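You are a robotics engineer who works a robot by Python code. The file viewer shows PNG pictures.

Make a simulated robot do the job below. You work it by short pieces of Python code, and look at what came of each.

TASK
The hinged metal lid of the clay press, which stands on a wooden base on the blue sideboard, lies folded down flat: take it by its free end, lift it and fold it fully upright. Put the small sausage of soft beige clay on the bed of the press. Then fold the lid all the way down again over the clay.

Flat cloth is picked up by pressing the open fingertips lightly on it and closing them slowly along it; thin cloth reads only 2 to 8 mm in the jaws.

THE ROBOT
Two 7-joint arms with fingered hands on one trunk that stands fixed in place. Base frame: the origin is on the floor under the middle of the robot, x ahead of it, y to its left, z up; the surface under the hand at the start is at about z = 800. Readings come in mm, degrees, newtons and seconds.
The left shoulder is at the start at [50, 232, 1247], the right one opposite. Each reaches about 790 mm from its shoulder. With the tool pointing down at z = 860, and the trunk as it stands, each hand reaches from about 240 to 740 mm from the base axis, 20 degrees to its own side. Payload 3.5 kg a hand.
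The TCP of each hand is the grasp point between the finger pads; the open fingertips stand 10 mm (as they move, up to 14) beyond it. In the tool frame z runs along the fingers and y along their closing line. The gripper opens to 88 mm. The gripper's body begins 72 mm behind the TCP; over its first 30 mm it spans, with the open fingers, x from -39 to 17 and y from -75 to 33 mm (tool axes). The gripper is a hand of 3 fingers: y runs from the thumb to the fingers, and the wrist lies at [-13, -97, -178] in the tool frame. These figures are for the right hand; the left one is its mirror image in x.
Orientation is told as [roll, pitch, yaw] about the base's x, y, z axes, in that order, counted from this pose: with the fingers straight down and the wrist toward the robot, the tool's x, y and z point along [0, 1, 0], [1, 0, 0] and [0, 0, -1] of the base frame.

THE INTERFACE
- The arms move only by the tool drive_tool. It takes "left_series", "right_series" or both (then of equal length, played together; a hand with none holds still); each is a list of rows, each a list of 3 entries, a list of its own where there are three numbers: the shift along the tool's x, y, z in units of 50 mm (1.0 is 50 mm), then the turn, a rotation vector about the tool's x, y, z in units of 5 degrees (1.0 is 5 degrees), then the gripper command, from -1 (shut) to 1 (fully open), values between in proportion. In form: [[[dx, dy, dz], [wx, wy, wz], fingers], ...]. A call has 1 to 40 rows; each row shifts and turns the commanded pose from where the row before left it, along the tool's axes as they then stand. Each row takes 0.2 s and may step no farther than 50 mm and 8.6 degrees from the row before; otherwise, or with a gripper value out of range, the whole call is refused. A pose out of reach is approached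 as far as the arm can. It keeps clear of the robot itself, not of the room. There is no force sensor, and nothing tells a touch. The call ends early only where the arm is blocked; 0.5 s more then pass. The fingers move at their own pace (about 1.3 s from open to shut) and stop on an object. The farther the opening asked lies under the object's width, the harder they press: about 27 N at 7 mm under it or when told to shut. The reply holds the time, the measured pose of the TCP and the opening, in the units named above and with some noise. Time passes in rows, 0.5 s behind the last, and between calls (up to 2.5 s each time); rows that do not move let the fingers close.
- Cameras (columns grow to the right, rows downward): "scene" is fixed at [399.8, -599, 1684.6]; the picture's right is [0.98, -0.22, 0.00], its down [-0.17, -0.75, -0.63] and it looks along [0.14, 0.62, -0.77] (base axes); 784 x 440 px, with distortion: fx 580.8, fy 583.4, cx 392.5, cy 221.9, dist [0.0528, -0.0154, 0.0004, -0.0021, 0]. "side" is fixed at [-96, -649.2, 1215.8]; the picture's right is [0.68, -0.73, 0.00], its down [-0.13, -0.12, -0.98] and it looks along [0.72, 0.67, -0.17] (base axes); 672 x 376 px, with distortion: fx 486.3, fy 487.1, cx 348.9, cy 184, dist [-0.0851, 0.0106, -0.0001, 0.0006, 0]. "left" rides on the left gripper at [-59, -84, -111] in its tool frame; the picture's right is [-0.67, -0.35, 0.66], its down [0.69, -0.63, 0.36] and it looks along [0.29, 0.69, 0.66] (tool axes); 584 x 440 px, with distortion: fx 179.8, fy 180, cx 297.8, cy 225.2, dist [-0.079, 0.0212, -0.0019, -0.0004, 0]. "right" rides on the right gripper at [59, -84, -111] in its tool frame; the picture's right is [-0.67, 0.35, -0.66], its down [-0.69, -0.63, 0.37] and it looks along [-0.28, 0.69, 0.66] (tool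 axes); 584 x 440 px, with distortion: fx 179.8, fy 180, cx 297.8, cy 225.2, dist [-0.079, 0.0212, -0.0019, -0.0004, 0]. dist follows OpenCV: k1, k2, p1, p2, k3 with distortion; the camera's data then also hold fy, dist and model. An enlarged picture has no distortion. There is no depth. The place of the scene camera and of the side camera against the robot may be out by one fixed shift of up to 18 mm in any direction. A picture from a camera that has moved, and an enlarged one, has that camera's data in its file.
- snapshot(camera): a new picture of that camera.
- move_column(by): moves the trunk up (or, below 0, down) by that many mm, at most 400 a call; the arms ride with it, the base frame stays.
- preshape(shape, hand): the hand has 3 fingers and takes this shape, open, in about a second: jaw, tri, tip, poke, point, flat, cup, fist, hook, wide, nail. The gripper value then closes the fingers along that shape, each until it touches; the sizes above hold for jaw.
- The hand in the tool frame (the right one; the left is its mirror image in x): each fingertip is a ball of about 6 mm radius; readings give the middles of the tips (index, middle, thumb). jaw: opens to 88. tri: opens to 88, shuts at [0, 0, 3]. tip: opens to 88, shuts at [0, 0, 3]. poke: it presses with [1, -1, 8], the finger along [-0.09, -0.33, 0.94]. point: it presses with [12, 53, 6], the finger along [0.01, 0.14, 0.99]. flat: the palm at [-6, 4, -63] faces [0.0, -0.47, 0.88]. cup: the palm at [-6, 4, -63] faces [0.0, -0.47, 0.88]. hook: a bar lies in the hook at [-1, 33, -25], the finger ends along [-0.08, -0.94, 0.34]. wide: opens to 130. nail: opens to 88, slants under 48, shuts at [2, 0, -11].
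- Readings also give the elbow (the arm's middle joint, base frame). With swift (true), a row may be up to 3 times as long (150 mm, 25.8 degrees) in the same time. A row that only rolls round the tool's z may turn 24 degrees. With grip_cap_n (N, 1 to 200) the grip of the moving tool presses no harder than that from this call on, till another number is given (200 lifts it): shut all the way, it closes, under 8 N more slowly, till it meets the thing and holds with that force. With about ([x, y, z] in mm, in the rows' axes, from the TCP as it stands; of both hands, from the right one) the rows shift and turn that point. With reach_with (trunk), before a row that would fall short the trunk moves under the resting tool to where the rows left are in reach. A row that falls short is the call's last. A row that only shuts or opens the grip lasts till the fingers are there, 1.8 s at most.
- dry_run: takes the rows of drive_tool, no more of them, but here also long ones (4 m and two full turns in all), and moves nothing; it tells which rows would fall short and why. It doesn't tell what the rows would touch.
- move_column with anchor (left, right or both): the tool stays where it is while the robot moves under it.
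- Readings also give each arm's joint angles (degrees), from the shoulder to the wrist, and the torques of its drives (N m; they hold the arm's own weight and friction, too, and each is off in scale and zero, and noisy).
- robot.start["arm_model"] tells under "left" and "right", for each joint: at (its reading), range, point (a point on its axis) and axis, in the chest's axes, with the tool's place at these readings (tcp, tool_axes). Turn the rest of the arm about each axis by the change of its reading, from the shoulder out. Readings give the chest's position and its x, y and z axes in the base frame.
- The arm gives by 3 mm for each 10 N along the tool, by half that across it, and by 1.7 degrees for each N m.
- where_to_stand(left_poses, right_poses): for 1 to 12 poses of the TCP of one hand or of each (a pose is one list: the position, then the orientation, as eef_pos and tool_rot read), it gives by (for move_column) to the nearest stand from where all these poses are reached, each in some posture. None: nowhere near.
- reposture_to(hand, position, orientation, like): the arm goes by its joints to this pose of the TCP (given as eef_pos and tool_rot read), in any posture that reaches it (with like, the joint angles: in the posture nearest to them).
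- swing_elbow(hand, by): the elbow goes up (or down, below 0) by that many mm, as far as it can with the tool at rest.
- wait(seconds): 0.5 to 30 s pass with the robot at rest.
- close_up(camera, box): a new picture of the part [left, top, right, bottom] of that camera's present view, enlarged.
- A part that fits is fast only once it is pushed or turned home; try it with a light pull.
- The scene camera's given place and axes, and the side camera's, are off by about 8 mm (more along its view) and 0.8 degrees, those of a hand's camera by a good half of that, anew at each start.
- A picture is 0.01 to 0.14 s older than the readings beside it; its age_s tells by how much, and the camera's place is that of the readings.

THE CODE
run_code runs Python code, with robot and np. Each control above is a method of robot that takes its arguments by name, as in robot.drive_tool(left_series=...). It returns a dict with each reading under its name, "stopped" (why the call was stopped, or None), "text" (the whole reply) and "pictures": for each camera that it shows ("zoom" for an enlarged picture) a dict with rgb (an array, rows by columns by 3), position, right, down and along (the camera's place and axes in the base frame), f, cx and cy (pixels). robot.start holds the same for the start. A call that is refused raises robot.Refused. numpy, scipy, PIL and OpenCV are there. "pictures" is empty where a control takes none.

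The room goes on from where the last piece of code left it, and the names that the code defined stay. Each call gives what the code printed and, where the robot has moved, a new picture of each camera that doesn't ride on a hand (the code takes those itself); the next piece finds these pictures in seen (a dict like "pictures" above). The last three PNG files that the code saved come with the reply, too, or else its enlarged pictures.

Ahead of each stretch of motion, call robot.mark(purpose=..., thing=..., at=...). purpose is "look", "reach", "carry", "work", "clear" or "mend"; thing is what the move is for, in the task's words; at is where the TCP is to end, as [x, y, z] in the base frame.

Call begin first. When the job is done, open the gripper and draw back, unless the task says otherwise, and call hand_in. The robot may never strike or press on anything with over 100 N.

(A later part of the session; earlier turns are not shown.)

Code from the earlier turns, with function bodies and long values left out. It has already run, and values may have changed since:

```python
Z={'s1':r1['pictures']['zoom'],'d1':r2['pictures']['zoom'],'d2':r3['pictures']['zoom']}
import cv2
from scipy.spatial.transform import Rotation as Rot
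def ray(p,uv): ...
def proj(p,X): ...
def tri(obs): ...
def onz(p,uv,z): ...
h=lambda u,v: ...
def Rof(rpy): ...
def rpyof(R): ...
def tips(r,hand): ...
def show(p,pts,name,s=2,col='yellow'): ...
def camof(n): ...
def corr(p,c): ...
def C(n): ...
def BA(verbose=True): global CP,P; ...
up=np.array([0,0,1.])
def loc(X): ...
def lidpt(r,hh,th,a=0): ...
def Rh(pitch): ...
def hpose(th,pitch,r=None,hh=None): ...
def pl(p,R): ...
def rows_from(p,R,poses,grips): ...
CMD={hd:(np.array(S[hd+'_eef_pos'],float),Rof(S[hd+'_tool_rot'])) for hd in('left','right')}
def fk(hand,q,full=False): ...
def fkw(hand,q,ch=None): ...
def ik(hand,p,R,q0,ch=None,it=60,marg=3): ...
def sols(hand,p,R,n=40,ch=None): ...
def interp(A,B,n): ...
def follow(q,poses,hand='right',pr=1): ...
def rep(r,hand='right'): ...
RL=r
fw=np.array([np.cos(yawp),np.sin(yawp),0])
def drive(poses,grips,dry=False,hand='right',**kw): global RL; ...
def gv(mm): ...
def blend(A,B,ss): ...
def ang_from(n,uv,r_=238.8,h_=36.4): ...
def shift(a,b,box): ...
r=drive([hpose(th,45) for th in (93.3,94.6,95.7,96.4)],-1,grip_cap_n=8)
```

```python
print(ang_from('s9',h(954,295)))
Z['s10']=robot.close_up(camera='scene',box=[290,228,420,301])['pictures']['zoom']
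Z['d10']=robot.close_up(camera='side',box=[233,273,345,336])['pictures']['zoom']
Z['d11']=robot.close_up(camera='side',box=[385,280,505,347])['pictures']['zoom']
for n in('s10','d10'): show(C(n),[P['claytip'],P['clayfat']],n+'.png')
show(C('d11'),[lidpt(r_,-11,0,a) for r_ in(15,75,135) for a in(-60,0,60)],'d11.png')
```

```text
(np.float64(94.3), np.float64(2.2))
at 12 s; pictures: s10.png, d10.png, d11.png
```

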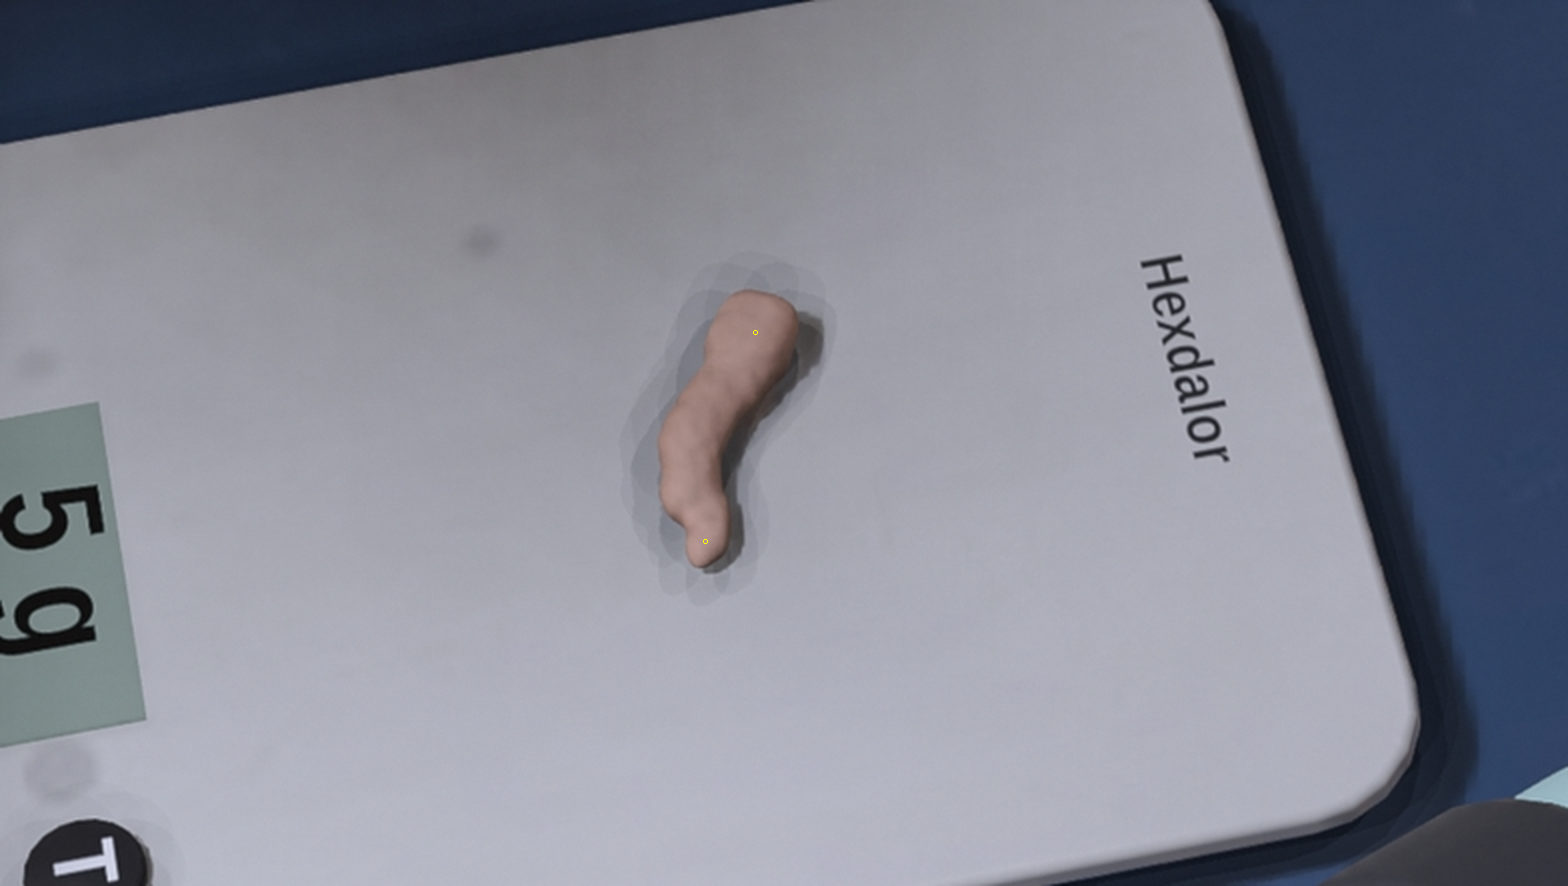

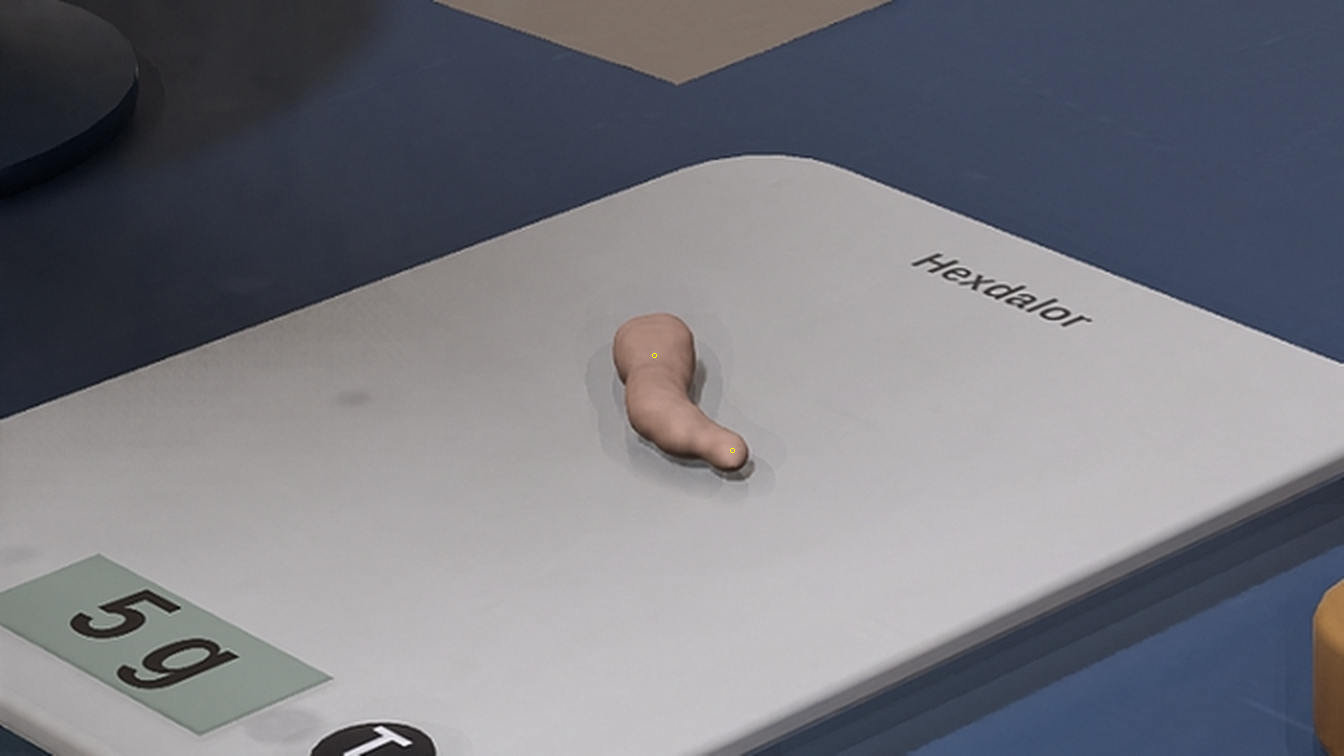

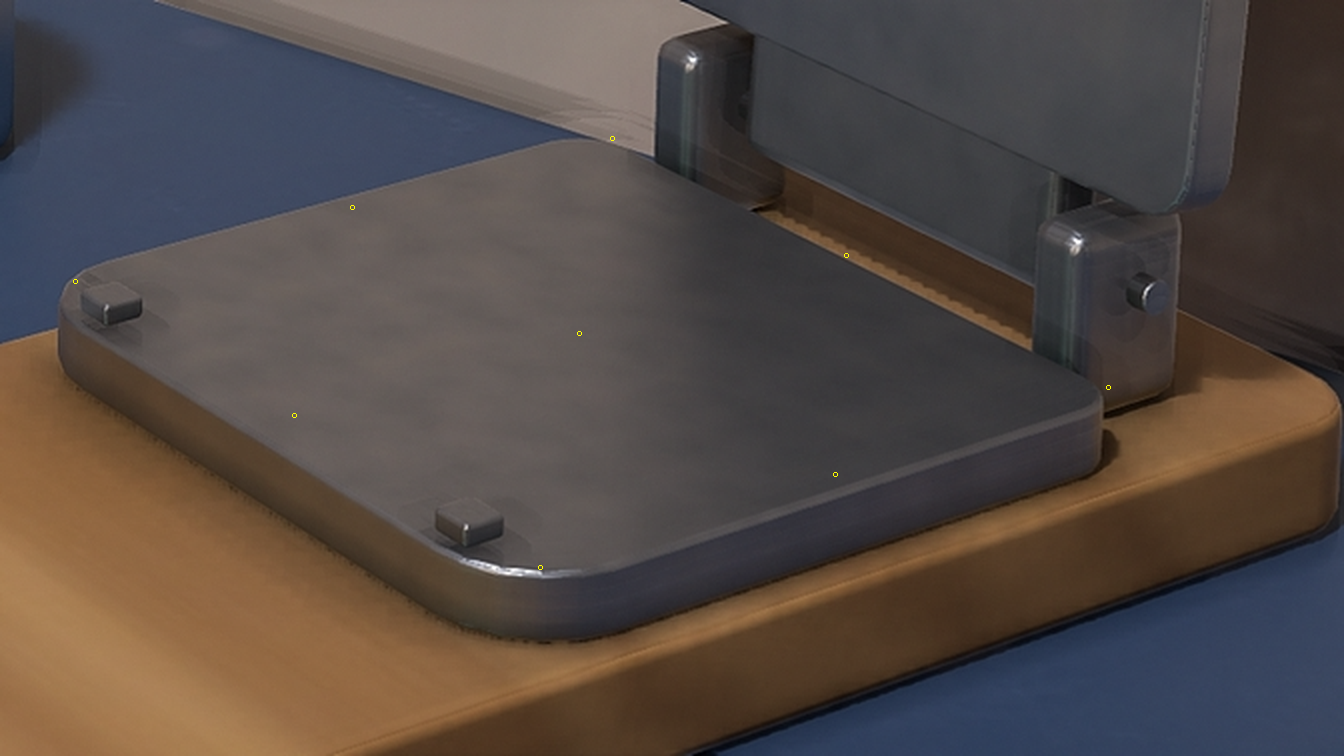

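```python
blk,e=tri([(C('d11'),h(469,511)),(C('s9'),h(329,728))]);print('block top',blk,e,loc(blk))
cl=[onz(C('s10'),h(*uv),824.3) for uv in[(752,325),(735,375),(715,403),(695,435),(690,480),(705,535)]]
print(np.array(cl))
print([onz(C('s10'),h(*uv),824.3) for uv in[(705,365),(785,372),(672,408),(742,420),(660,470),(722,470)]])
print('scale spot',tri([(C('s10'),h(481,241)),(C('d10'),h(353,398)),(C('l2'),h(353,488)),(C('r5'),h(702,440))]))
print([onz(C('l2'),h(*uv),824.3) for uv in[(338,348),(365,354),(390,359),(415,357),(435,348),(453,341)]])
```

```text
block top [ 529.3 -225.5  839.1] [0.2 0.2] [137.3 -45.7  -7.3]
[[451.9  47.9 824.3]
 [447.7  39.1 824.3]
 [443.9  34.5 824.3]
 [439.9  29.3 824.3]
 [437.7  21.2 824.3]
 [438.2  10.7 824.3]]
[array([443.6,  41.9, 824.3]), array([455.3,  37.9, 824.3]), array([437.3,  35.1, 824.3]), array([447.3,  30.5, 824.3]), array([433.6,  24. , 824.3]), array([442.7,  22. , 824.3])]
scale spot (array([414.1,  77.7, 819.2]), array([0.4, 0.3, 0.3, 0.2]))
[array([452.6,  47.4, 824.3]), array([446.9,  40.3, 824.3]), array([441.9,  33.7, 824.3]), array([438.8,  25.6, 824.3]), array([438.3,  17.4, 824.3]), array([437.5,  10.4, 824.3])]
at 12 s; pictures: none, as the robot has not moved
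```

```python
def sstep(x): x=np.clip(x,0,1);return x*x*(3-2*x)
def trap(n,a=.25):
    t=(np.arange(n)+.5)/n;v=np.minimum(1,np.minimum(t/a,(1-t)/a));return np.cumsum(v)/v.sum()
def bez(A,B,c1,c2,n,r0=0.,r1=1.,a=.25):
    (p,R),(q,Q)=A,B;Pn=[p,p+np.array(c1),q+np.array(c2),q]
    u=np.linspace(0,1,400)[:,None];cv=(1-u)**3*Pn[0]+3*(1-u)**2*u*Pn[1]+3*(1-u)*u**2*Pn[2]+u**3*Pn[3]
    L=np.r_[0,np.cumsum(np.linalg.norm(np.diff(cv,axis=0),axis=1))];L/=L[-1]
    rv=Rot.from_matrix(R.T@Q).as_rotvec();out=[]
    for s in trap(n,a):
        pt=np.array([np.interp(s,L,cv[:,k]) for k in range(3)]);w=np.clip((s-r0)/(r1-r0),0,1)
        out.append((pt,R@Rot.from_rotvec(rv*w).as_matrix()))
    return out
YC=-28
Rc=Rof([0,0,YC]);clayc=np.array([442.3,32.2,824.3])
gc=(np.array([clayc[0],clayc[1],829.0])+Rc[:,0]*1.0,Rc)
prec=(gc[0]+up*32,Rc)
path=bez(CMD['right'],prec,-fw*110+up*15,up*90,21,r0=.06,r1=.97,a=.2)
drive(path+[gc],0,dry=True)
q=follow(np.array(RL['right_joint angles']),path+[gc],pr=3)
bedc=lidpt(80,0,0);print(bedc)
```

```text
22 rows 32.0 7.1 every row is in reach
right fingertips at the last pose, as now bent (base frame): [[458.0, 32.0, 826.0], [449.0, 19.0, 826.0], [430.0, 40.0, 827.0]]
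2 [ 699.2 -223.  1060.7] [ 84.3  56.  -84.6  70.2 105.  -26.  -52.4] 0.0 [ 303.7 -401.2 1250.1]
5 [ 636.4 -178.9 1047.3] [ 84.   59.  -85.1  93.6  53.6 -40.5  27.2] 0.0 [ 294.9 -413.7 1254.1]
8 [ 579.1 -125.4 1021.2] [ 78.6  51.4 -78.9 104.7  49.9 -72.5  67.2] 0.0 [ 310.4 -389.7 1218.6]
11 [527.8 -70.2 987. ] [  75.3   38.6  -76.9  106.2   57.7 -100.7  100.9] 0.0 [ 329.5 -336.7 1178.1]
14 [482.  -16.4 944.1] [  70.9   24.4  -75.4  100.3   67.7 -121.7  131.8] 0.0 [ 331.2 -274.2 1131.2]
17 [447.9  26.4 889. ] [  65.4   12.8  -75.    89.6   72.  -128.8  154.3] 0.0 [ 313.9 -223.6 1088.4]
20 [442.8  33.1 861. ] [  63.3   10.3  -76.3   85.1   68.9 -125.1  155.9] 0.0 [ 305.8 -214.  1075.5]
[ 597.  -197.3  846.3]
at 12 s; pictures: scene, side
```

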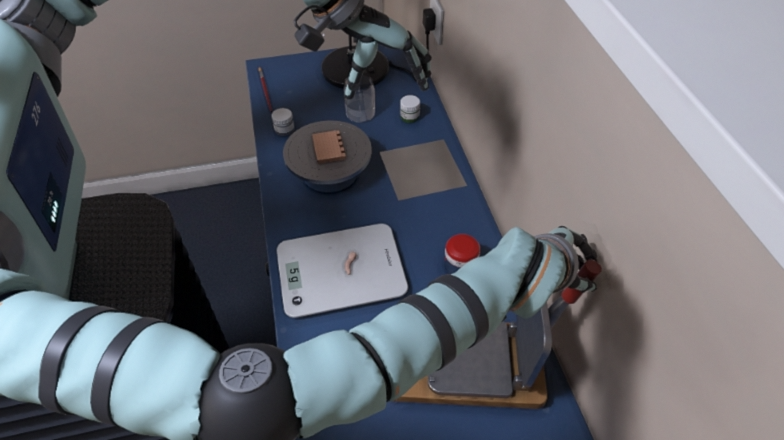

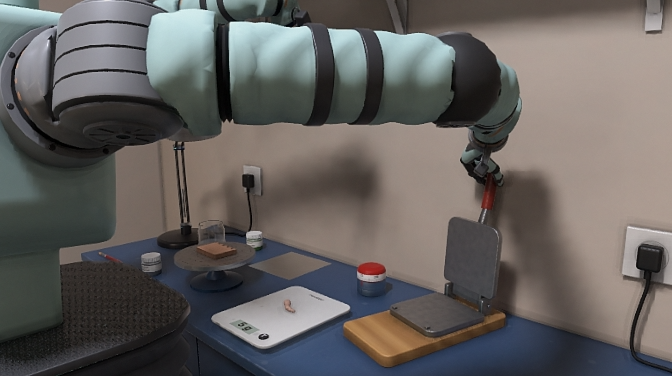

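```python
def clear_left(q,poses):
    TL=np.vstack([tips(RL,'left'),np.array(RL['left_eef_pos'])+np.array([-84,-59,111])]);out=[]
    for p,R in poses:
        q,e=ik('right',p,R,q);pts=fkw('right',q)[2]
        W=np.vstack([pts[4]+(pts[5]-pts[4])*s for s in(0,.5,1)]+[pts[6],p+R@np.array([-13,-97,-178.]),p+R@np.array([-8,-40,-110.])])
        out.append(np.linalg.norm(W[:,None]-TL[None],axis=2).min().round())
    return out
print(np.array(clear_left(np.array(RL['right_joint angles']),path)))
path=bez(CMD['right'],prec,-fw*130,np.array([15,-45,45.]),21,r0=.06,r1=.97,a=.2)
print(np.array(clear_left(np.array(RL['right_joint angles']),path)))
print(np.array([np.r_[p,rpyof(R)] for p,R in path]))
```

```text
[279. 274. 263. 246. 226. 207. 192. 179. 160. 142. 130. 124. 125. 131. 143. 158. 175. 190. 200. 206. 208.]
[280. 274. 266. 251. 234. 219. 207. 197. 179. 164. 154. 147. 146. 149. 157. 167. 180. 193. 202. 210. 213.]
[[ 723.3 -233.4 1059.6  -45.     0.    74. ]
 [ 714.2 -230.4 1059.2  -45.     0.    74. ]
 [ 699.5 -224.5 1057.4  -44.9   -0.2   73.6]
 [ 679.8 -214.9 1053.2  -43.    -2.2   68.4]
 [ 657.5 -201.8 1046.1  -40.5   -4.5   61.9]
 [ 636.6 -187.5 1037.4  -37.8   -6.4   55.4]
 [ 616.7 -172.5 1027.4  -34.8   -8.1   48.7]
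 [ 597.9 -156.8 1016.5  -31.7   -9.3   42. ]
 [ 580.  -140.6 1004.8  -28.4  -10.2   35.1]
 [ 562.8 -124.1  992.5  -25.1  -10.7   28.2]
 [ 546.4 -107.3  979.7  -21.7  -10.8   21.3]
 [ 530.6  -90.2  966.3  -18.3  -10.5   14.4]
 [ 515.4  -72.9  952.6  -14.9   -9.8    7.5]
 [ 500.9  -55.4  938.4  -11.7   -8.7    0.7]
 [ 487.   -37.7  923.7   -8.7   -7.3   -6. ]
 [ 473.8  -19.9  908.7   -5.8   -5.5  -12.6]
 [ 461.6   -1.8  893.1   -3.2   -3.4  -19.1]
 [ 452.3   13.4  879.6   -1.2   -1.4  -24.4]
 [ 446.5   24.3  869.5   -0.     0.   -28. ]
 [ 443.6   30.9  863.2   -0.     0.   -28. ]
 [ 442.8   33.1  861.    -0.     0.   -28. ]]
at 12 s; pictures: none, as the robot has not moved
```

```python
robot.mark(purpose='clear',thing='lid of the clay press (now upright)',at=[float(v) for v in CMD['right'][0]])
r=drive([CMD['right']],gv(33))
Z['s11']=robot.close_up(camera='scene',box=[420,190,680,420])['pictures']['zoom']
show(C('s11'),[lidpt(238.8,36.4,95),lidpt(166.2,26.4,95),P['pinR'],P['pinL']],'a.png')
```

```text
t 13.2 stopped None
 pos [726.1, -233.0, 1061.4] rot [-45.0, -0.2, 74.0] open 31.6 tips [[4.4, 23.0, 3.8], [-9.2, 22.4, 2.7], [0.0, -23.2, 2.9]]
 q [81.9, 52.0, -78.0, 60.6, 113.5, -31.5, -64.1] tq [16.36, 6.13, 5.35, -0.31, 0.13, 0.38, 0.0] elbow [312.8, -387.5, 1233.0] chest [-4.7, -1.1, 1223.5]
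 cmd [ 726.4 -234.4 1059.7] [-45.   0.  74.]
at 13 s; pictures: scene, side, a.png
```

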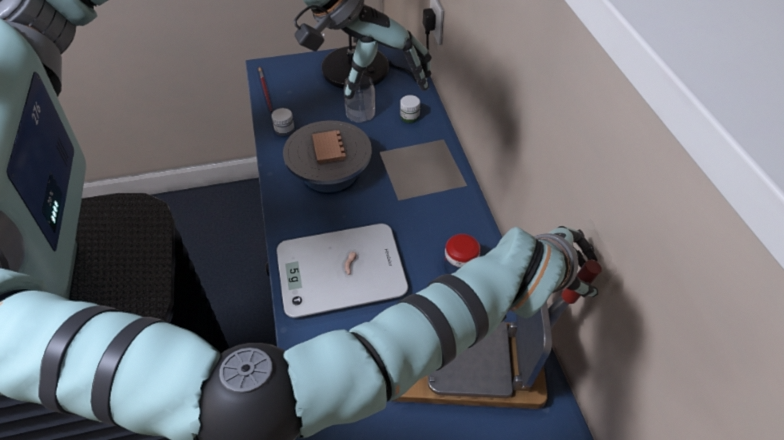

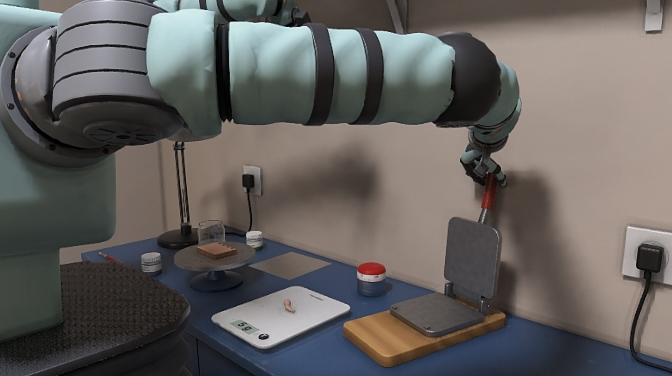

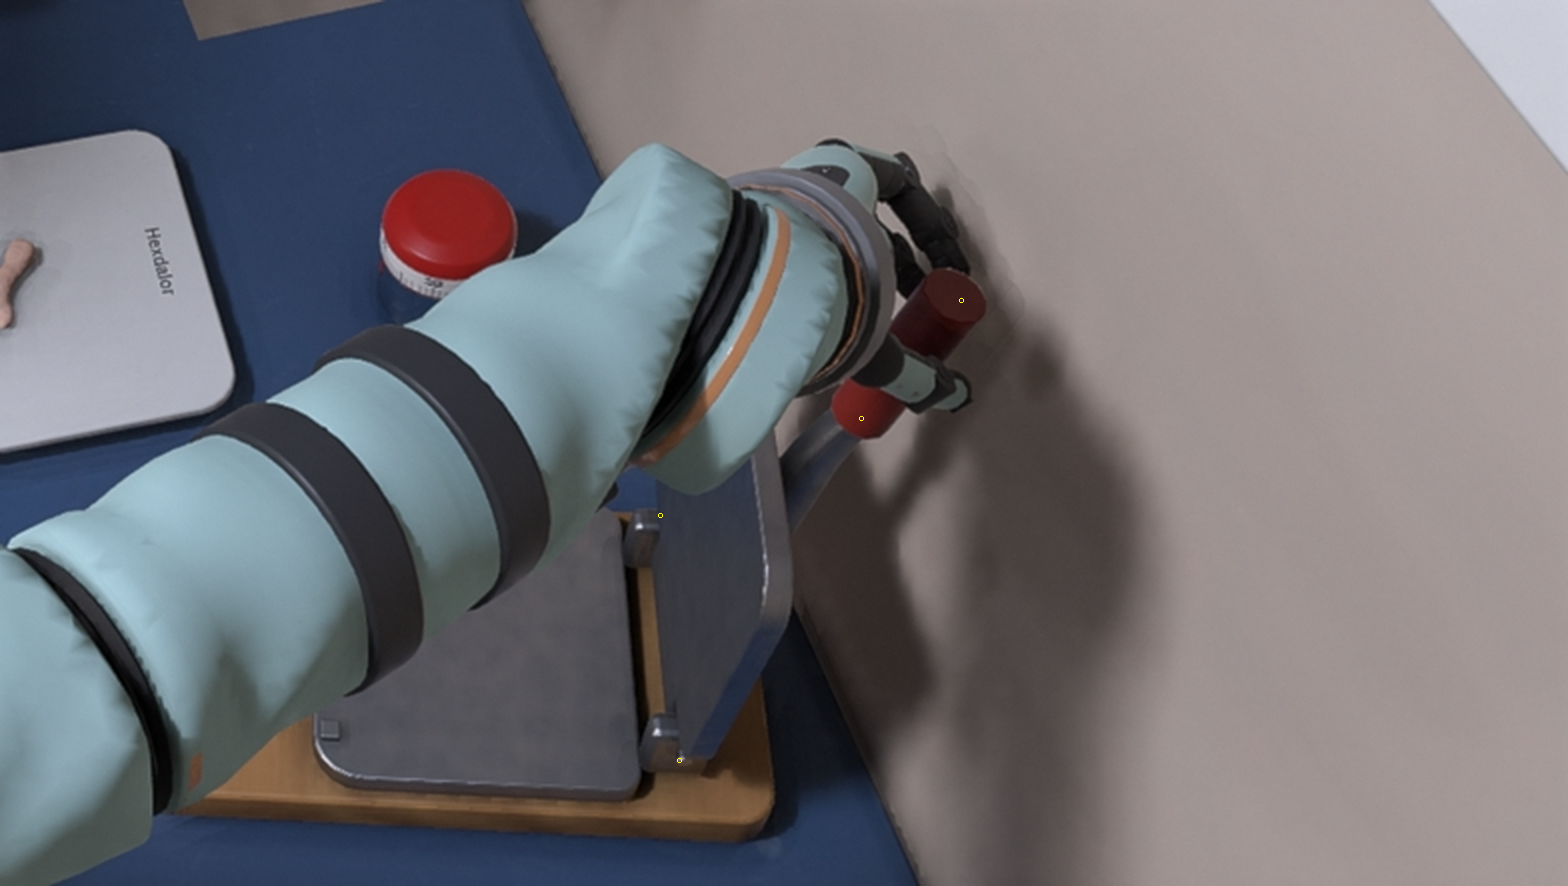

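```python
t=drive(path+[gc],gv(33),dry=True)
if 'short' not in t:
    robot.mark(purpose='reach',thing='small sausage of soft beige clay',at=[float(v) for v in gc[0]])
    r=drive(path,gv(33))
    Z['r12']=robot.close_up(camera='right',box=[215,205,355,345])['pictures']['zoom']
    Z['s12']=robot.close_up(camera='scene',box=[290,210,420,301])['pictures']['zoom']
    Z['d12']=robot.close_up(camera='side',box=[233,255,345,336])['pictures']['zoom']
    T2=tips(r,'right');print(T2)
    for n in('r12','s12','d12'): show(C(n),cl+list(T2),n+'.png')
```

```text
22 rows 32.0 7.1 every row is in reach
right fingertips at the last pose, as now bent (base frame): [[465.0, 27.0, 825.0], [458.0, 15.0, 826.0], [422.0, 44.0, 826.0]]
t 18.4 stopped None
 pos [442.0, 33.1, 862.1] rot [0.0, -0.1, -27.8] open 32.1 tips [[4.4, 23.0, 3.8], [-9.2, 22.4, 2.7], [0.0, -23.2, 2.9]]
 q [58.4, 9.3, -71.2, 86.5, 65.2, -129.7, 153.9] tq [11.82, 0.18, 4.63, 3.3, -0.31, -0.27, -0.01] elbow [291.6, -215.7, 1054.1] chest [-7.2, 0.6, 1225.2]
 cmd [442.8  33.1 861. ] [ -0.   0. -28.]
[[464.4  26.3 858.3]
 [457.5  14.5 859.4]
 [421.5  43.9 859.2]]
at 18 s; pictures: scene, side, r12.png, s12.png, d12.png
```

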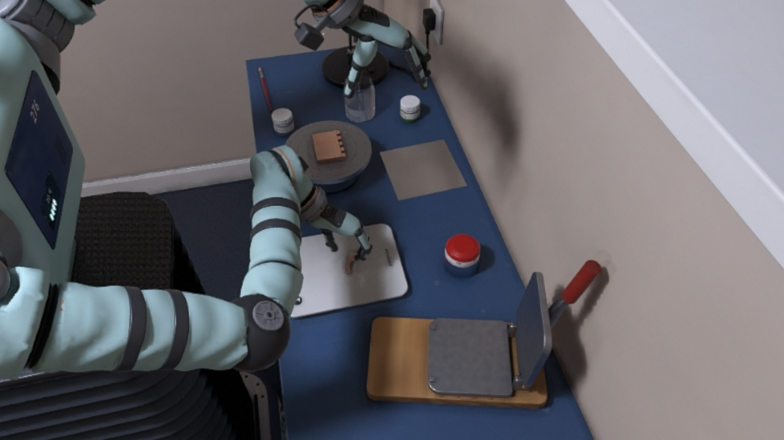

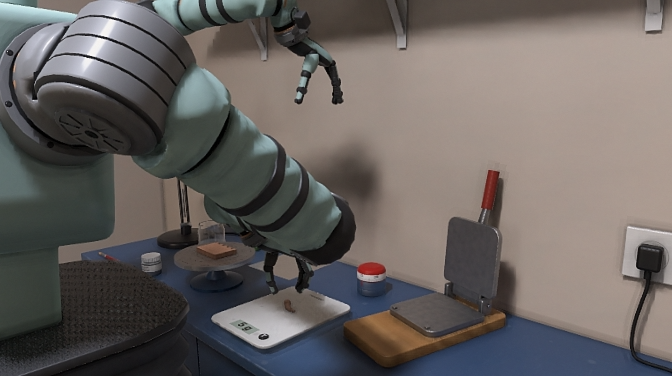

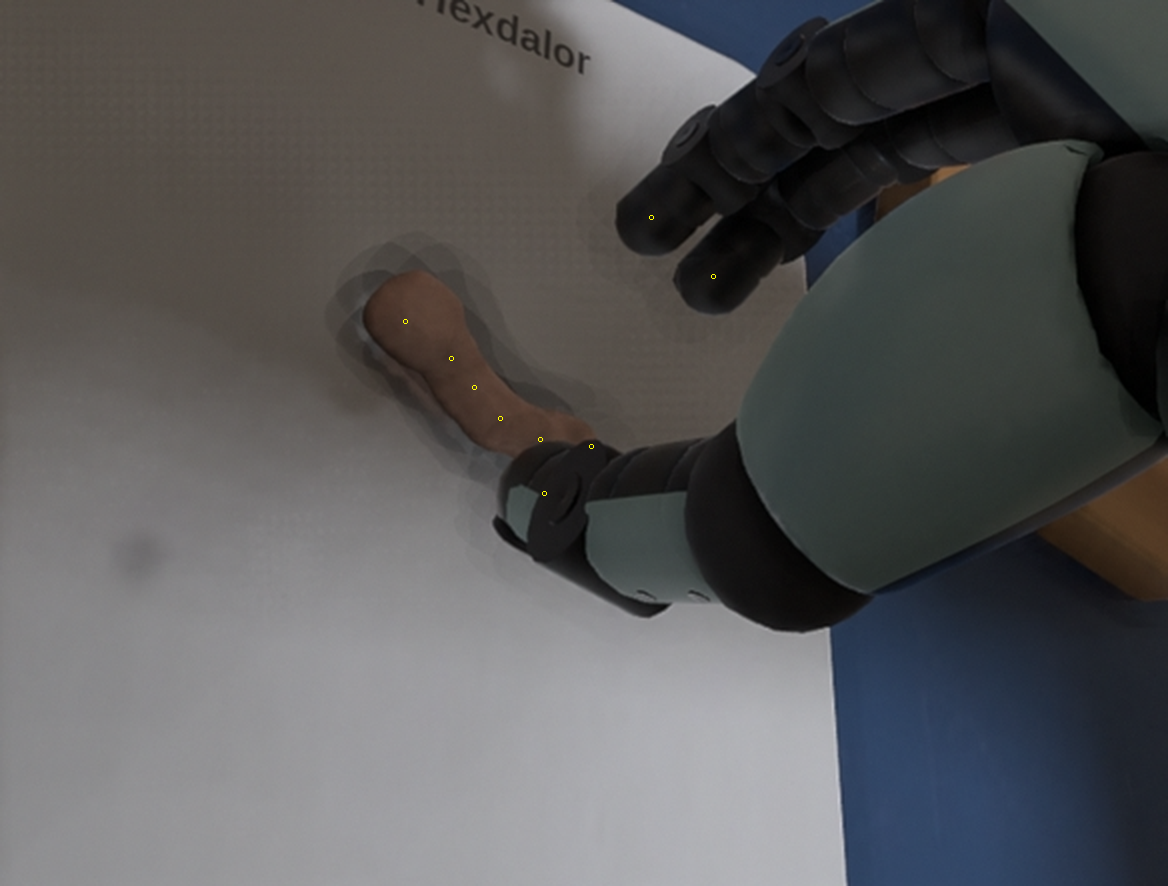

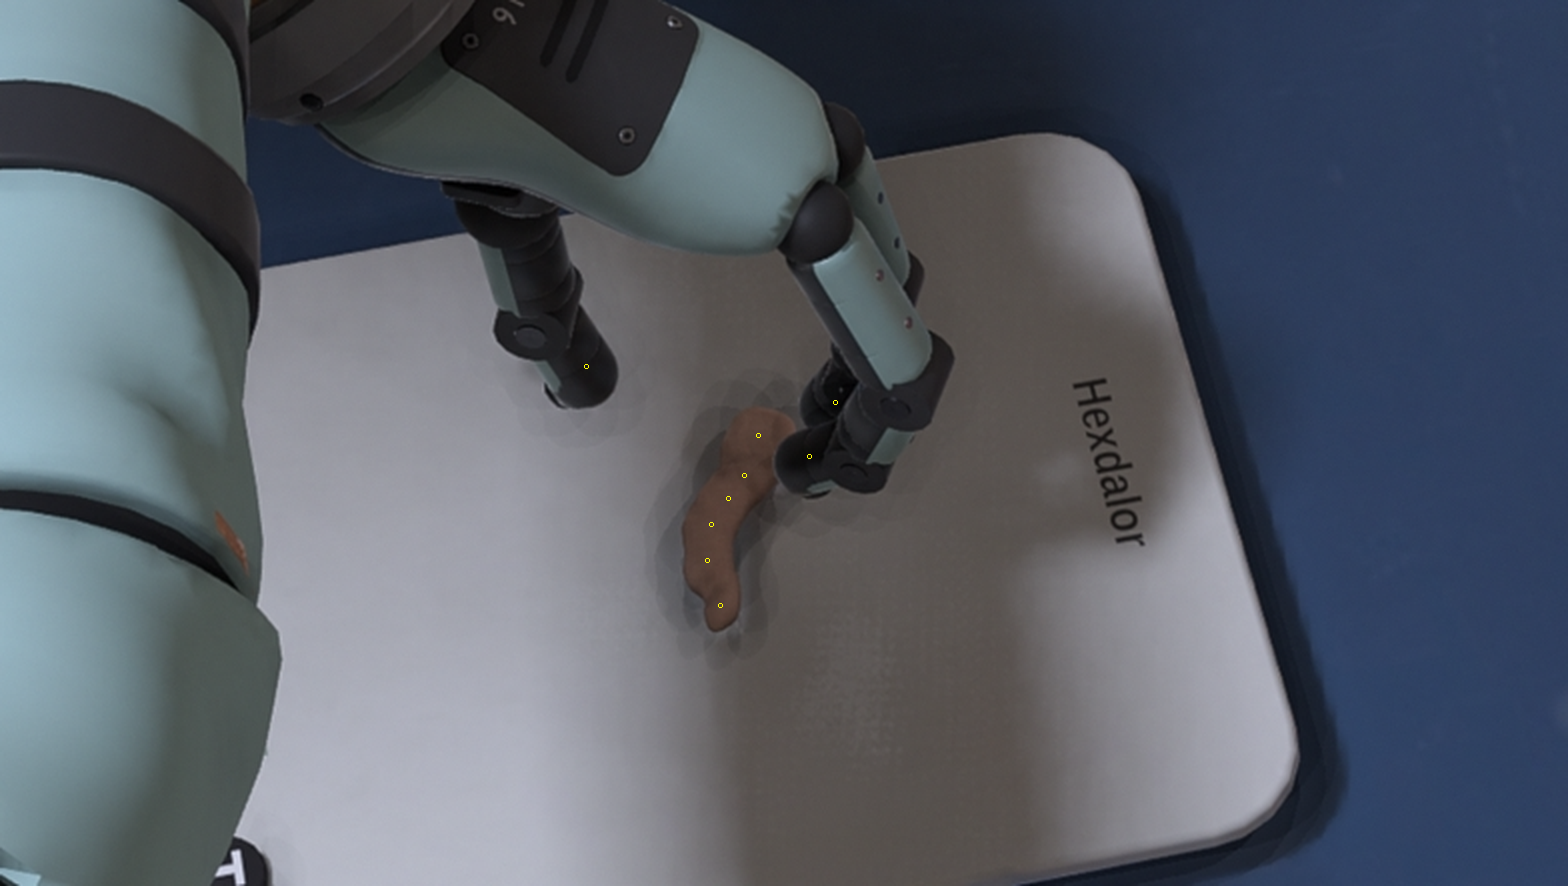

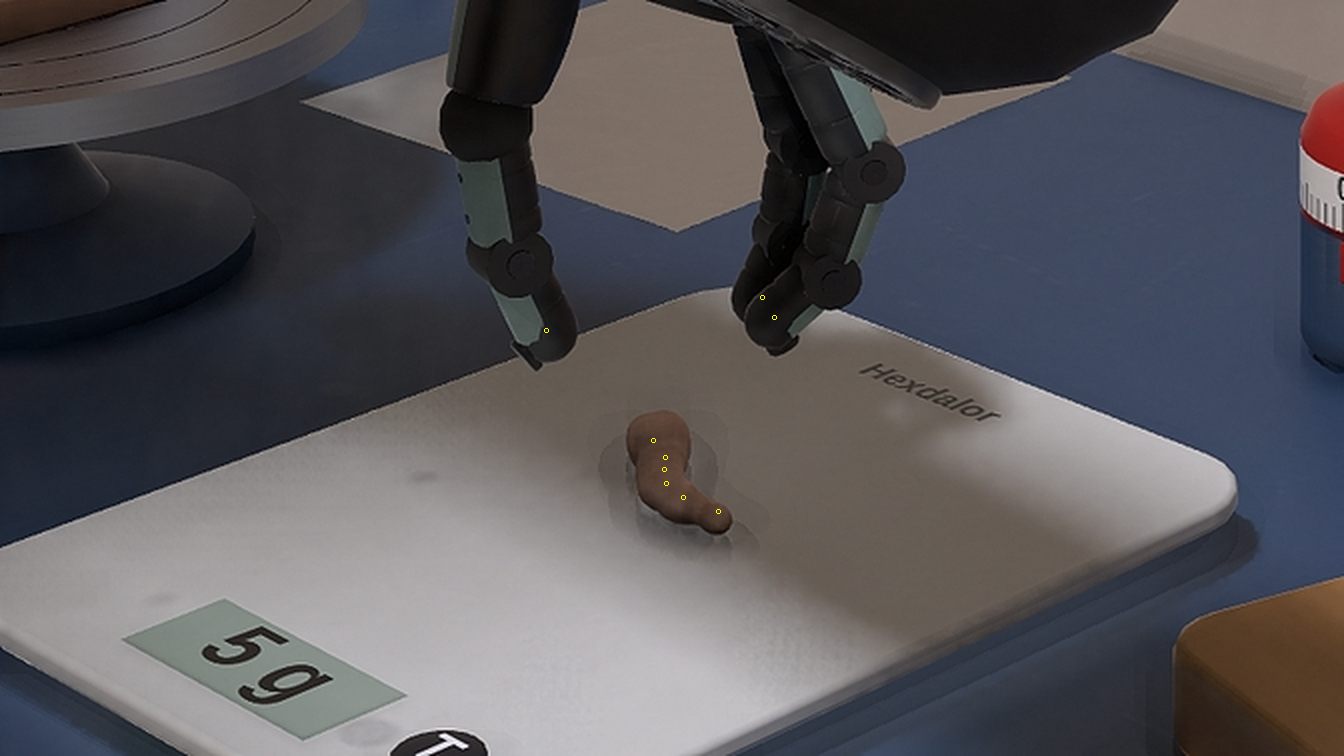

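```python
gc=(np.array([443.3,33.0,829.0]),Rc)
r=drive(blend(CMD['right'],gc,[.3,.65,.9,1]),gv(27))
Z['r13']=robot.close_up(camera='right',box=[235,205,375,345])['pictures']['zoom']
Z['d13']=robot.close_up(camera='side',box=[226,275,338,338])['pictures']['zoom']
T2=tips(r,'right');print(T2)
for n in('r13','d13'): show(C(n),cl+list(T2),n+'.png')
```

```text
t 19.5 stopped None
 pos [442.7, 34.4, 829.5] rot [-0.1, -0.1, -27.9] open 28.1 tips [[4.9, 19.9, 3.4], [-9.5, 18.4, 3.8], [-0.5, -20.0, 2.3]]
 q [57.3, 8.0, -74.3, 81.2, 59.5, -121.6, 150.6] tq [12.49, -0.03, 4.56, 3.44, -0.31, -0.31, 0.02] elbow [283.5, -210.1, 1050.5] chest [-7.2, 0.6, 1225.2]
 cmd [443.3  33.  829. ] [  0.   0. -28.]
[[462.6  29.4 826.1]
 [454.5  17.4 825.7]
 [424.8  43.3 827.2]]
at 20 s; pictures: scene, side, r13.png, d13.png
```

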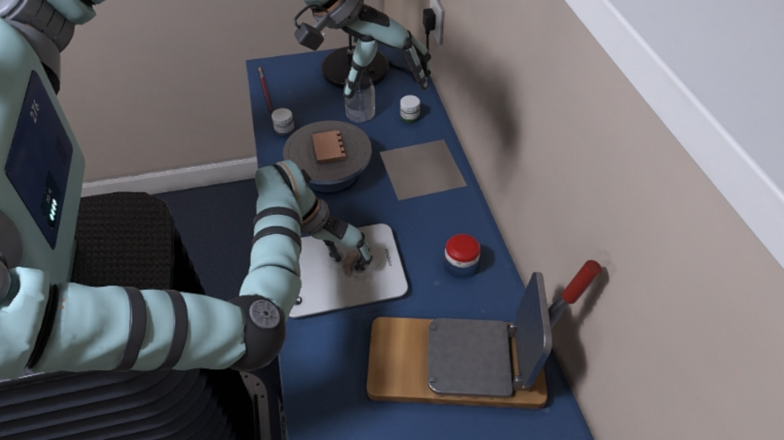

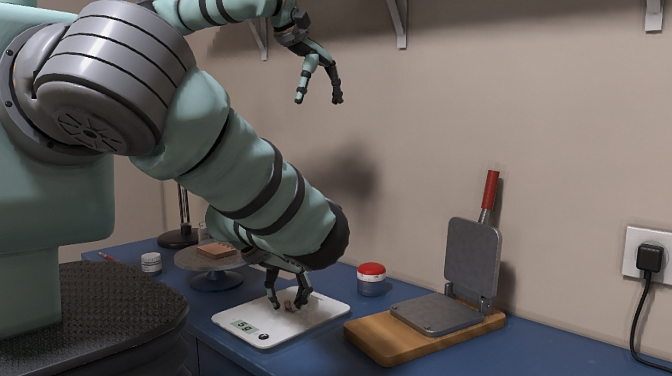

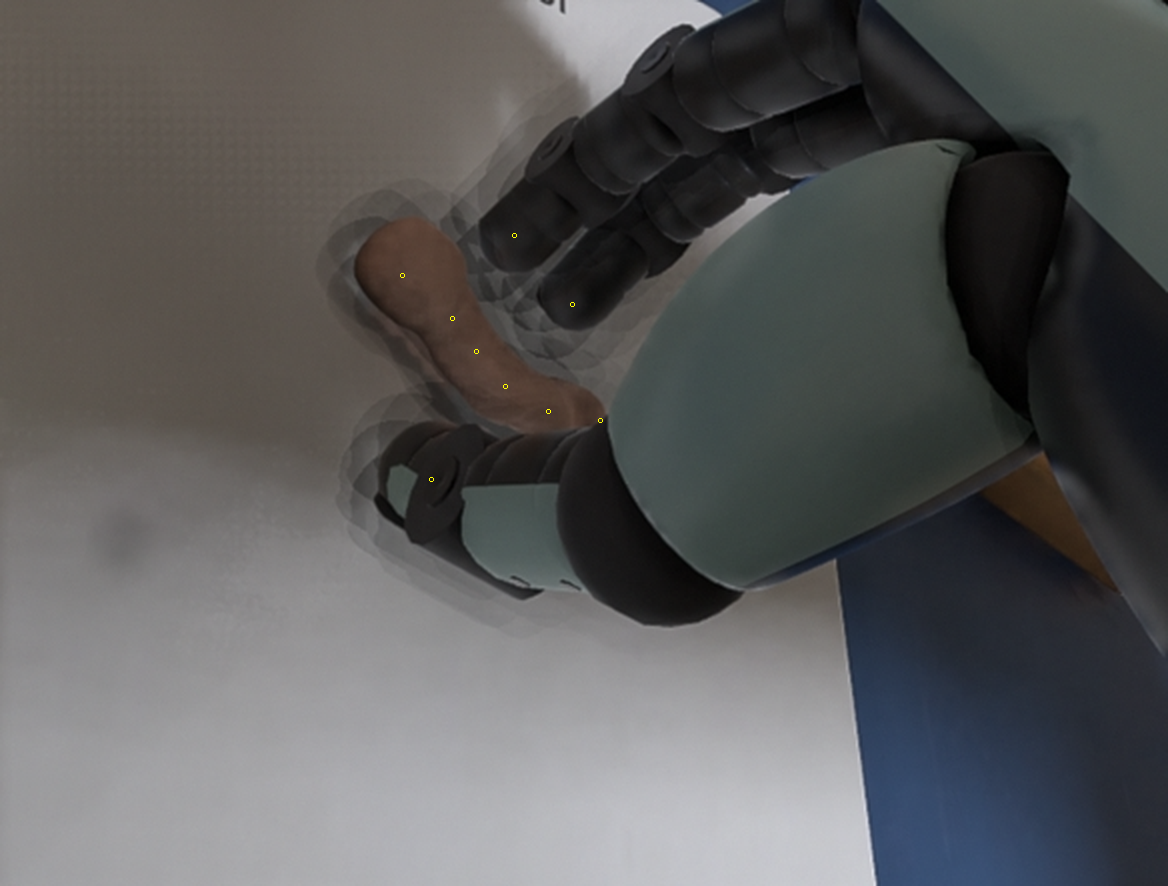

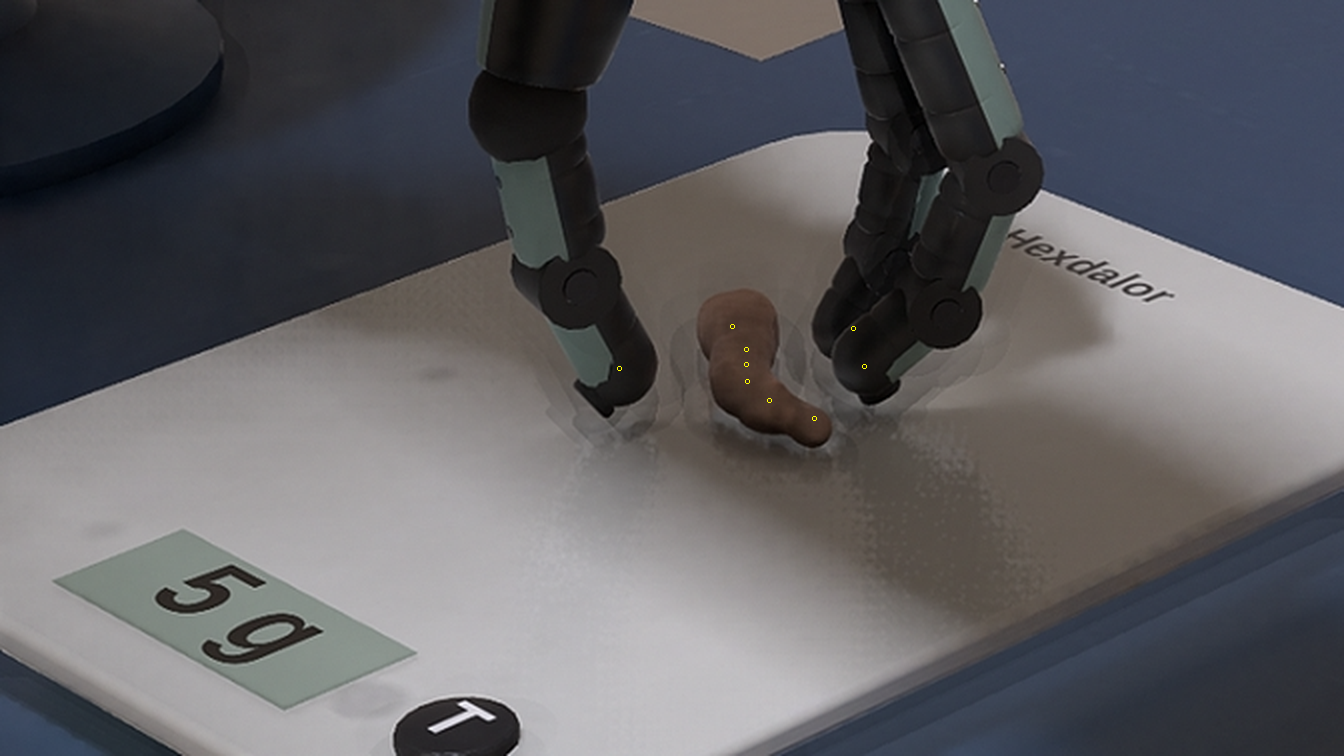

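```python
gcl=gv(3.5)
r=drive([CMD['right']],gcl,grip_cap_n=3)
Z['r14']=robot.close_up(camera='right',box=[235,205,375,345])['pictures']['zoom']
Z['d14']=robot.close_up(camera='side',box=[226,275,338,338])['pictures']['zoom']
T2=tips(r,'right');print(T2)
for n in('r14','d14'): show(C(n),list(T2),n+'.png')
```

```text
t 21.1 stopped None
 pos [443.4, 33.0, 828.3] rot [0.0, -0.1, -27.9] open 5.4 tips [[5.0, 6.2, 4.0], [-9.3, 6.8, 2.3], [-0.4, -11.5, 2.3]]
 q [57.4, 8.0, -74.3, 81.3, 59.6, -121.7, 150.6] tq [11.72, 0.02, 4.35, 3.35, -0.21, -0.21, 0.01] elbow [283.5, -210.1, 1050.5] chest [-7.2, 0.6, 1225.2]
 cmd [443.3  33.  829. ] [  0.   0. -28.]
[[451.2  34.5 824.3]
 [445.1  21.6 826. ]
 [433.1  38.  826. ]]
at 21 s; pictures: scene, side, r14.png, d14.png
```

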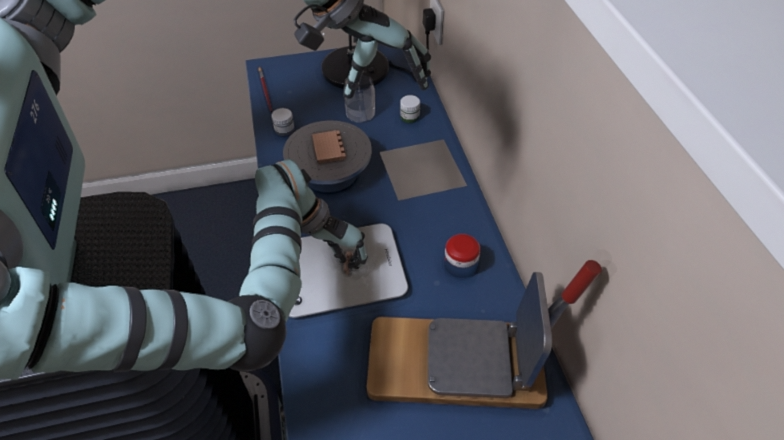

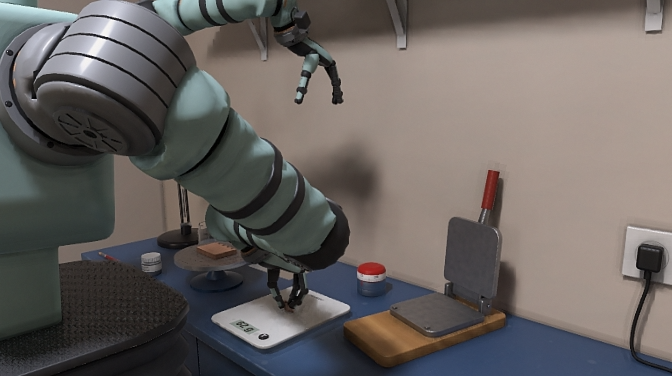

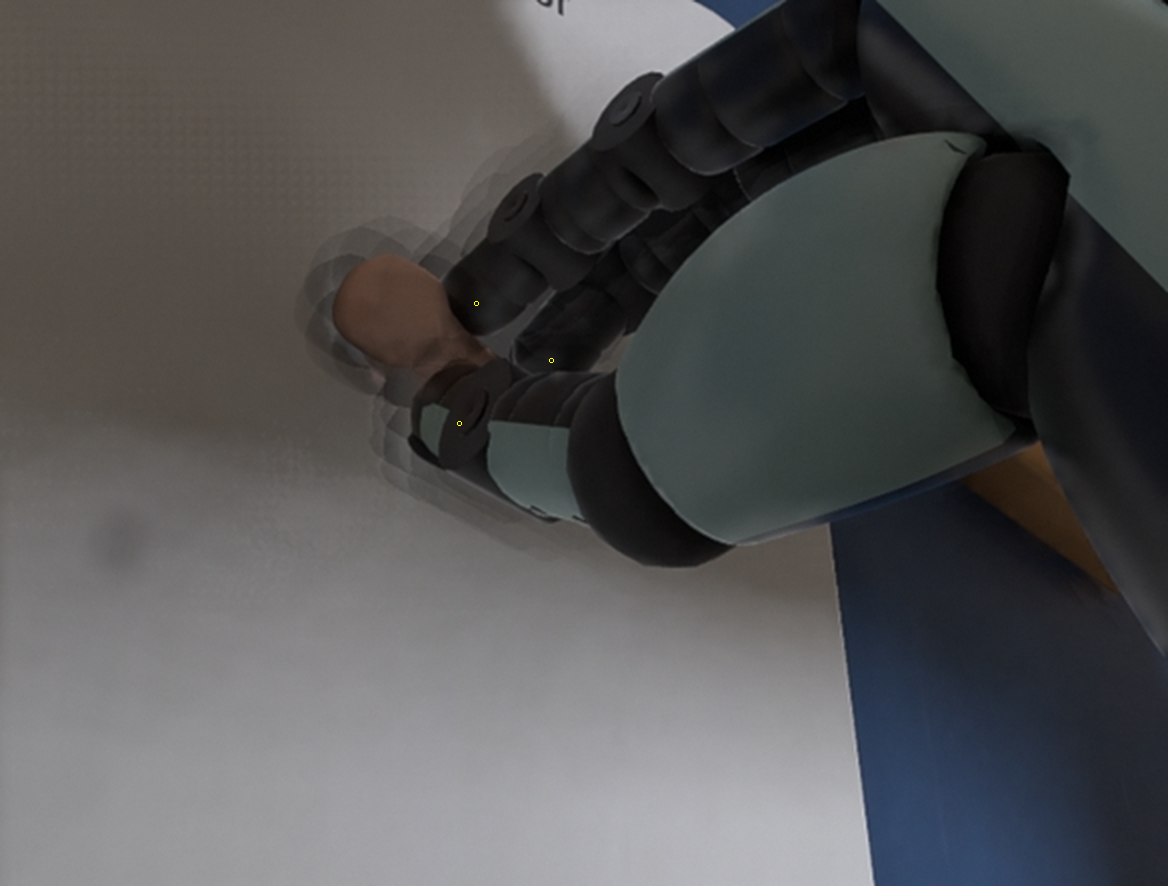

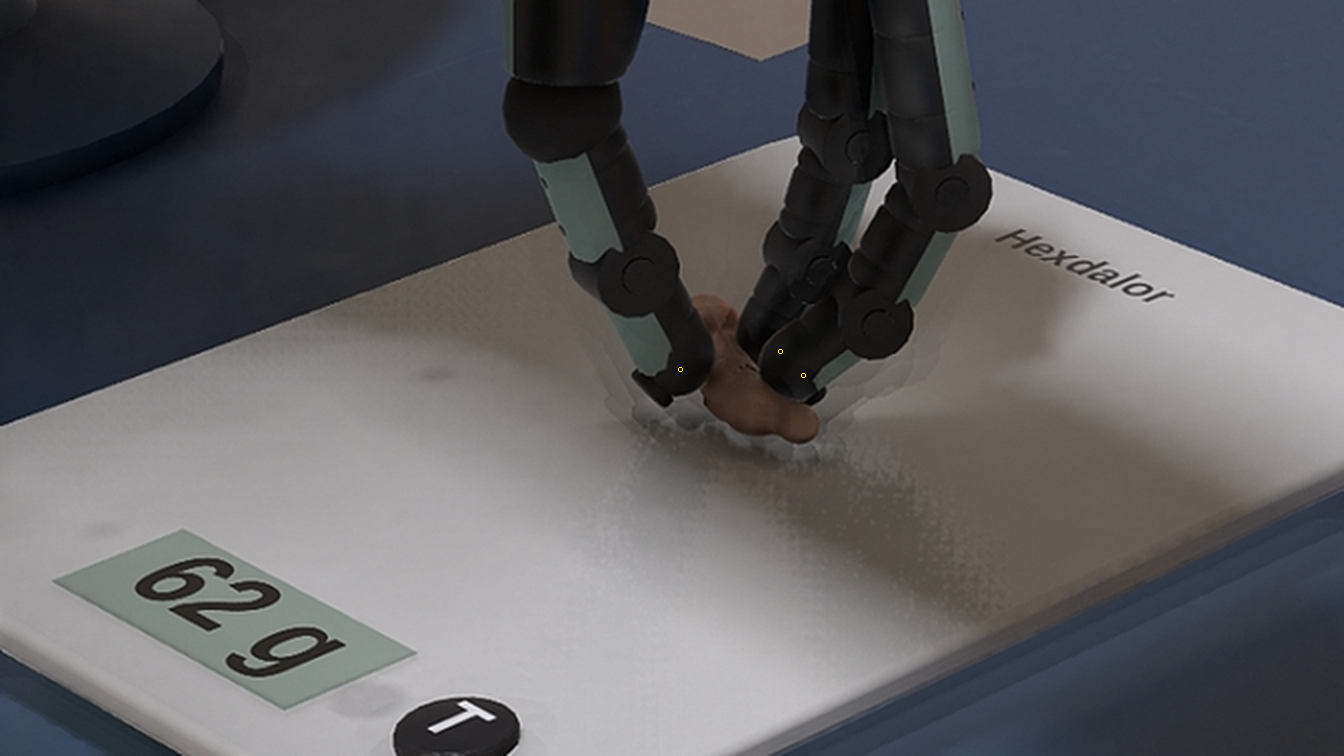

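```python
YB=-8
Rb=Rof([0,0,YB]);zb=835.0
gb=(np.array([bedc[0],bedc[1],829.0+(zb-819.3)+0.8]),Rb)
robot.mark(purpose='carry',thing='small sausage of soft beige clay, to the bed of the press',at=[float(v) for v in gb[0]])
p0=CMD['right'][0].copy()
r=drive([(p0+up*dz,Rc) for dz in(4,11,19,27)],gcl)
Z['r15']=robot.close_up(camera='right',box=[235,205,375,345])['pictures']['zoom']
Z['d15']=robot.close_up(camera='side',box=[226,275,338,338])['pictures']['zoom']
T2=tips(r,'right');print(T2)
for n in('r15','d15'): show(C(n),list(T2),n+'.png')
```

```text
t 22.4 stopped None
 pos [443.4, 33.5, 856.1] rot [0.0, -0.1, -27.9] open 3.6 tips [[5.0, 5.1, 2.4], [-8.7, 6.1, 2.8], [-1.0, -9.6, 1.9]]
 q [58.7, 9.1, -71.9, 85.2, 64.3, -127.8, 153.1] tq [11.95, -0.54, 4.54, 2.82, -0.35, -0.2, -0.04] elbow [291.6, -214.1, 1051.6] chest [-6.8, -0.2, 1225.3]
 cmd [443.3  33.  856. ] [  0.   0. -28.]
[[450.3  35.5 853.7]
 [444.7  23.  853.3]
 [434.5  37.1 854.2]]
at 22 s; pictures: scene, side, r15.png, d15.png
```

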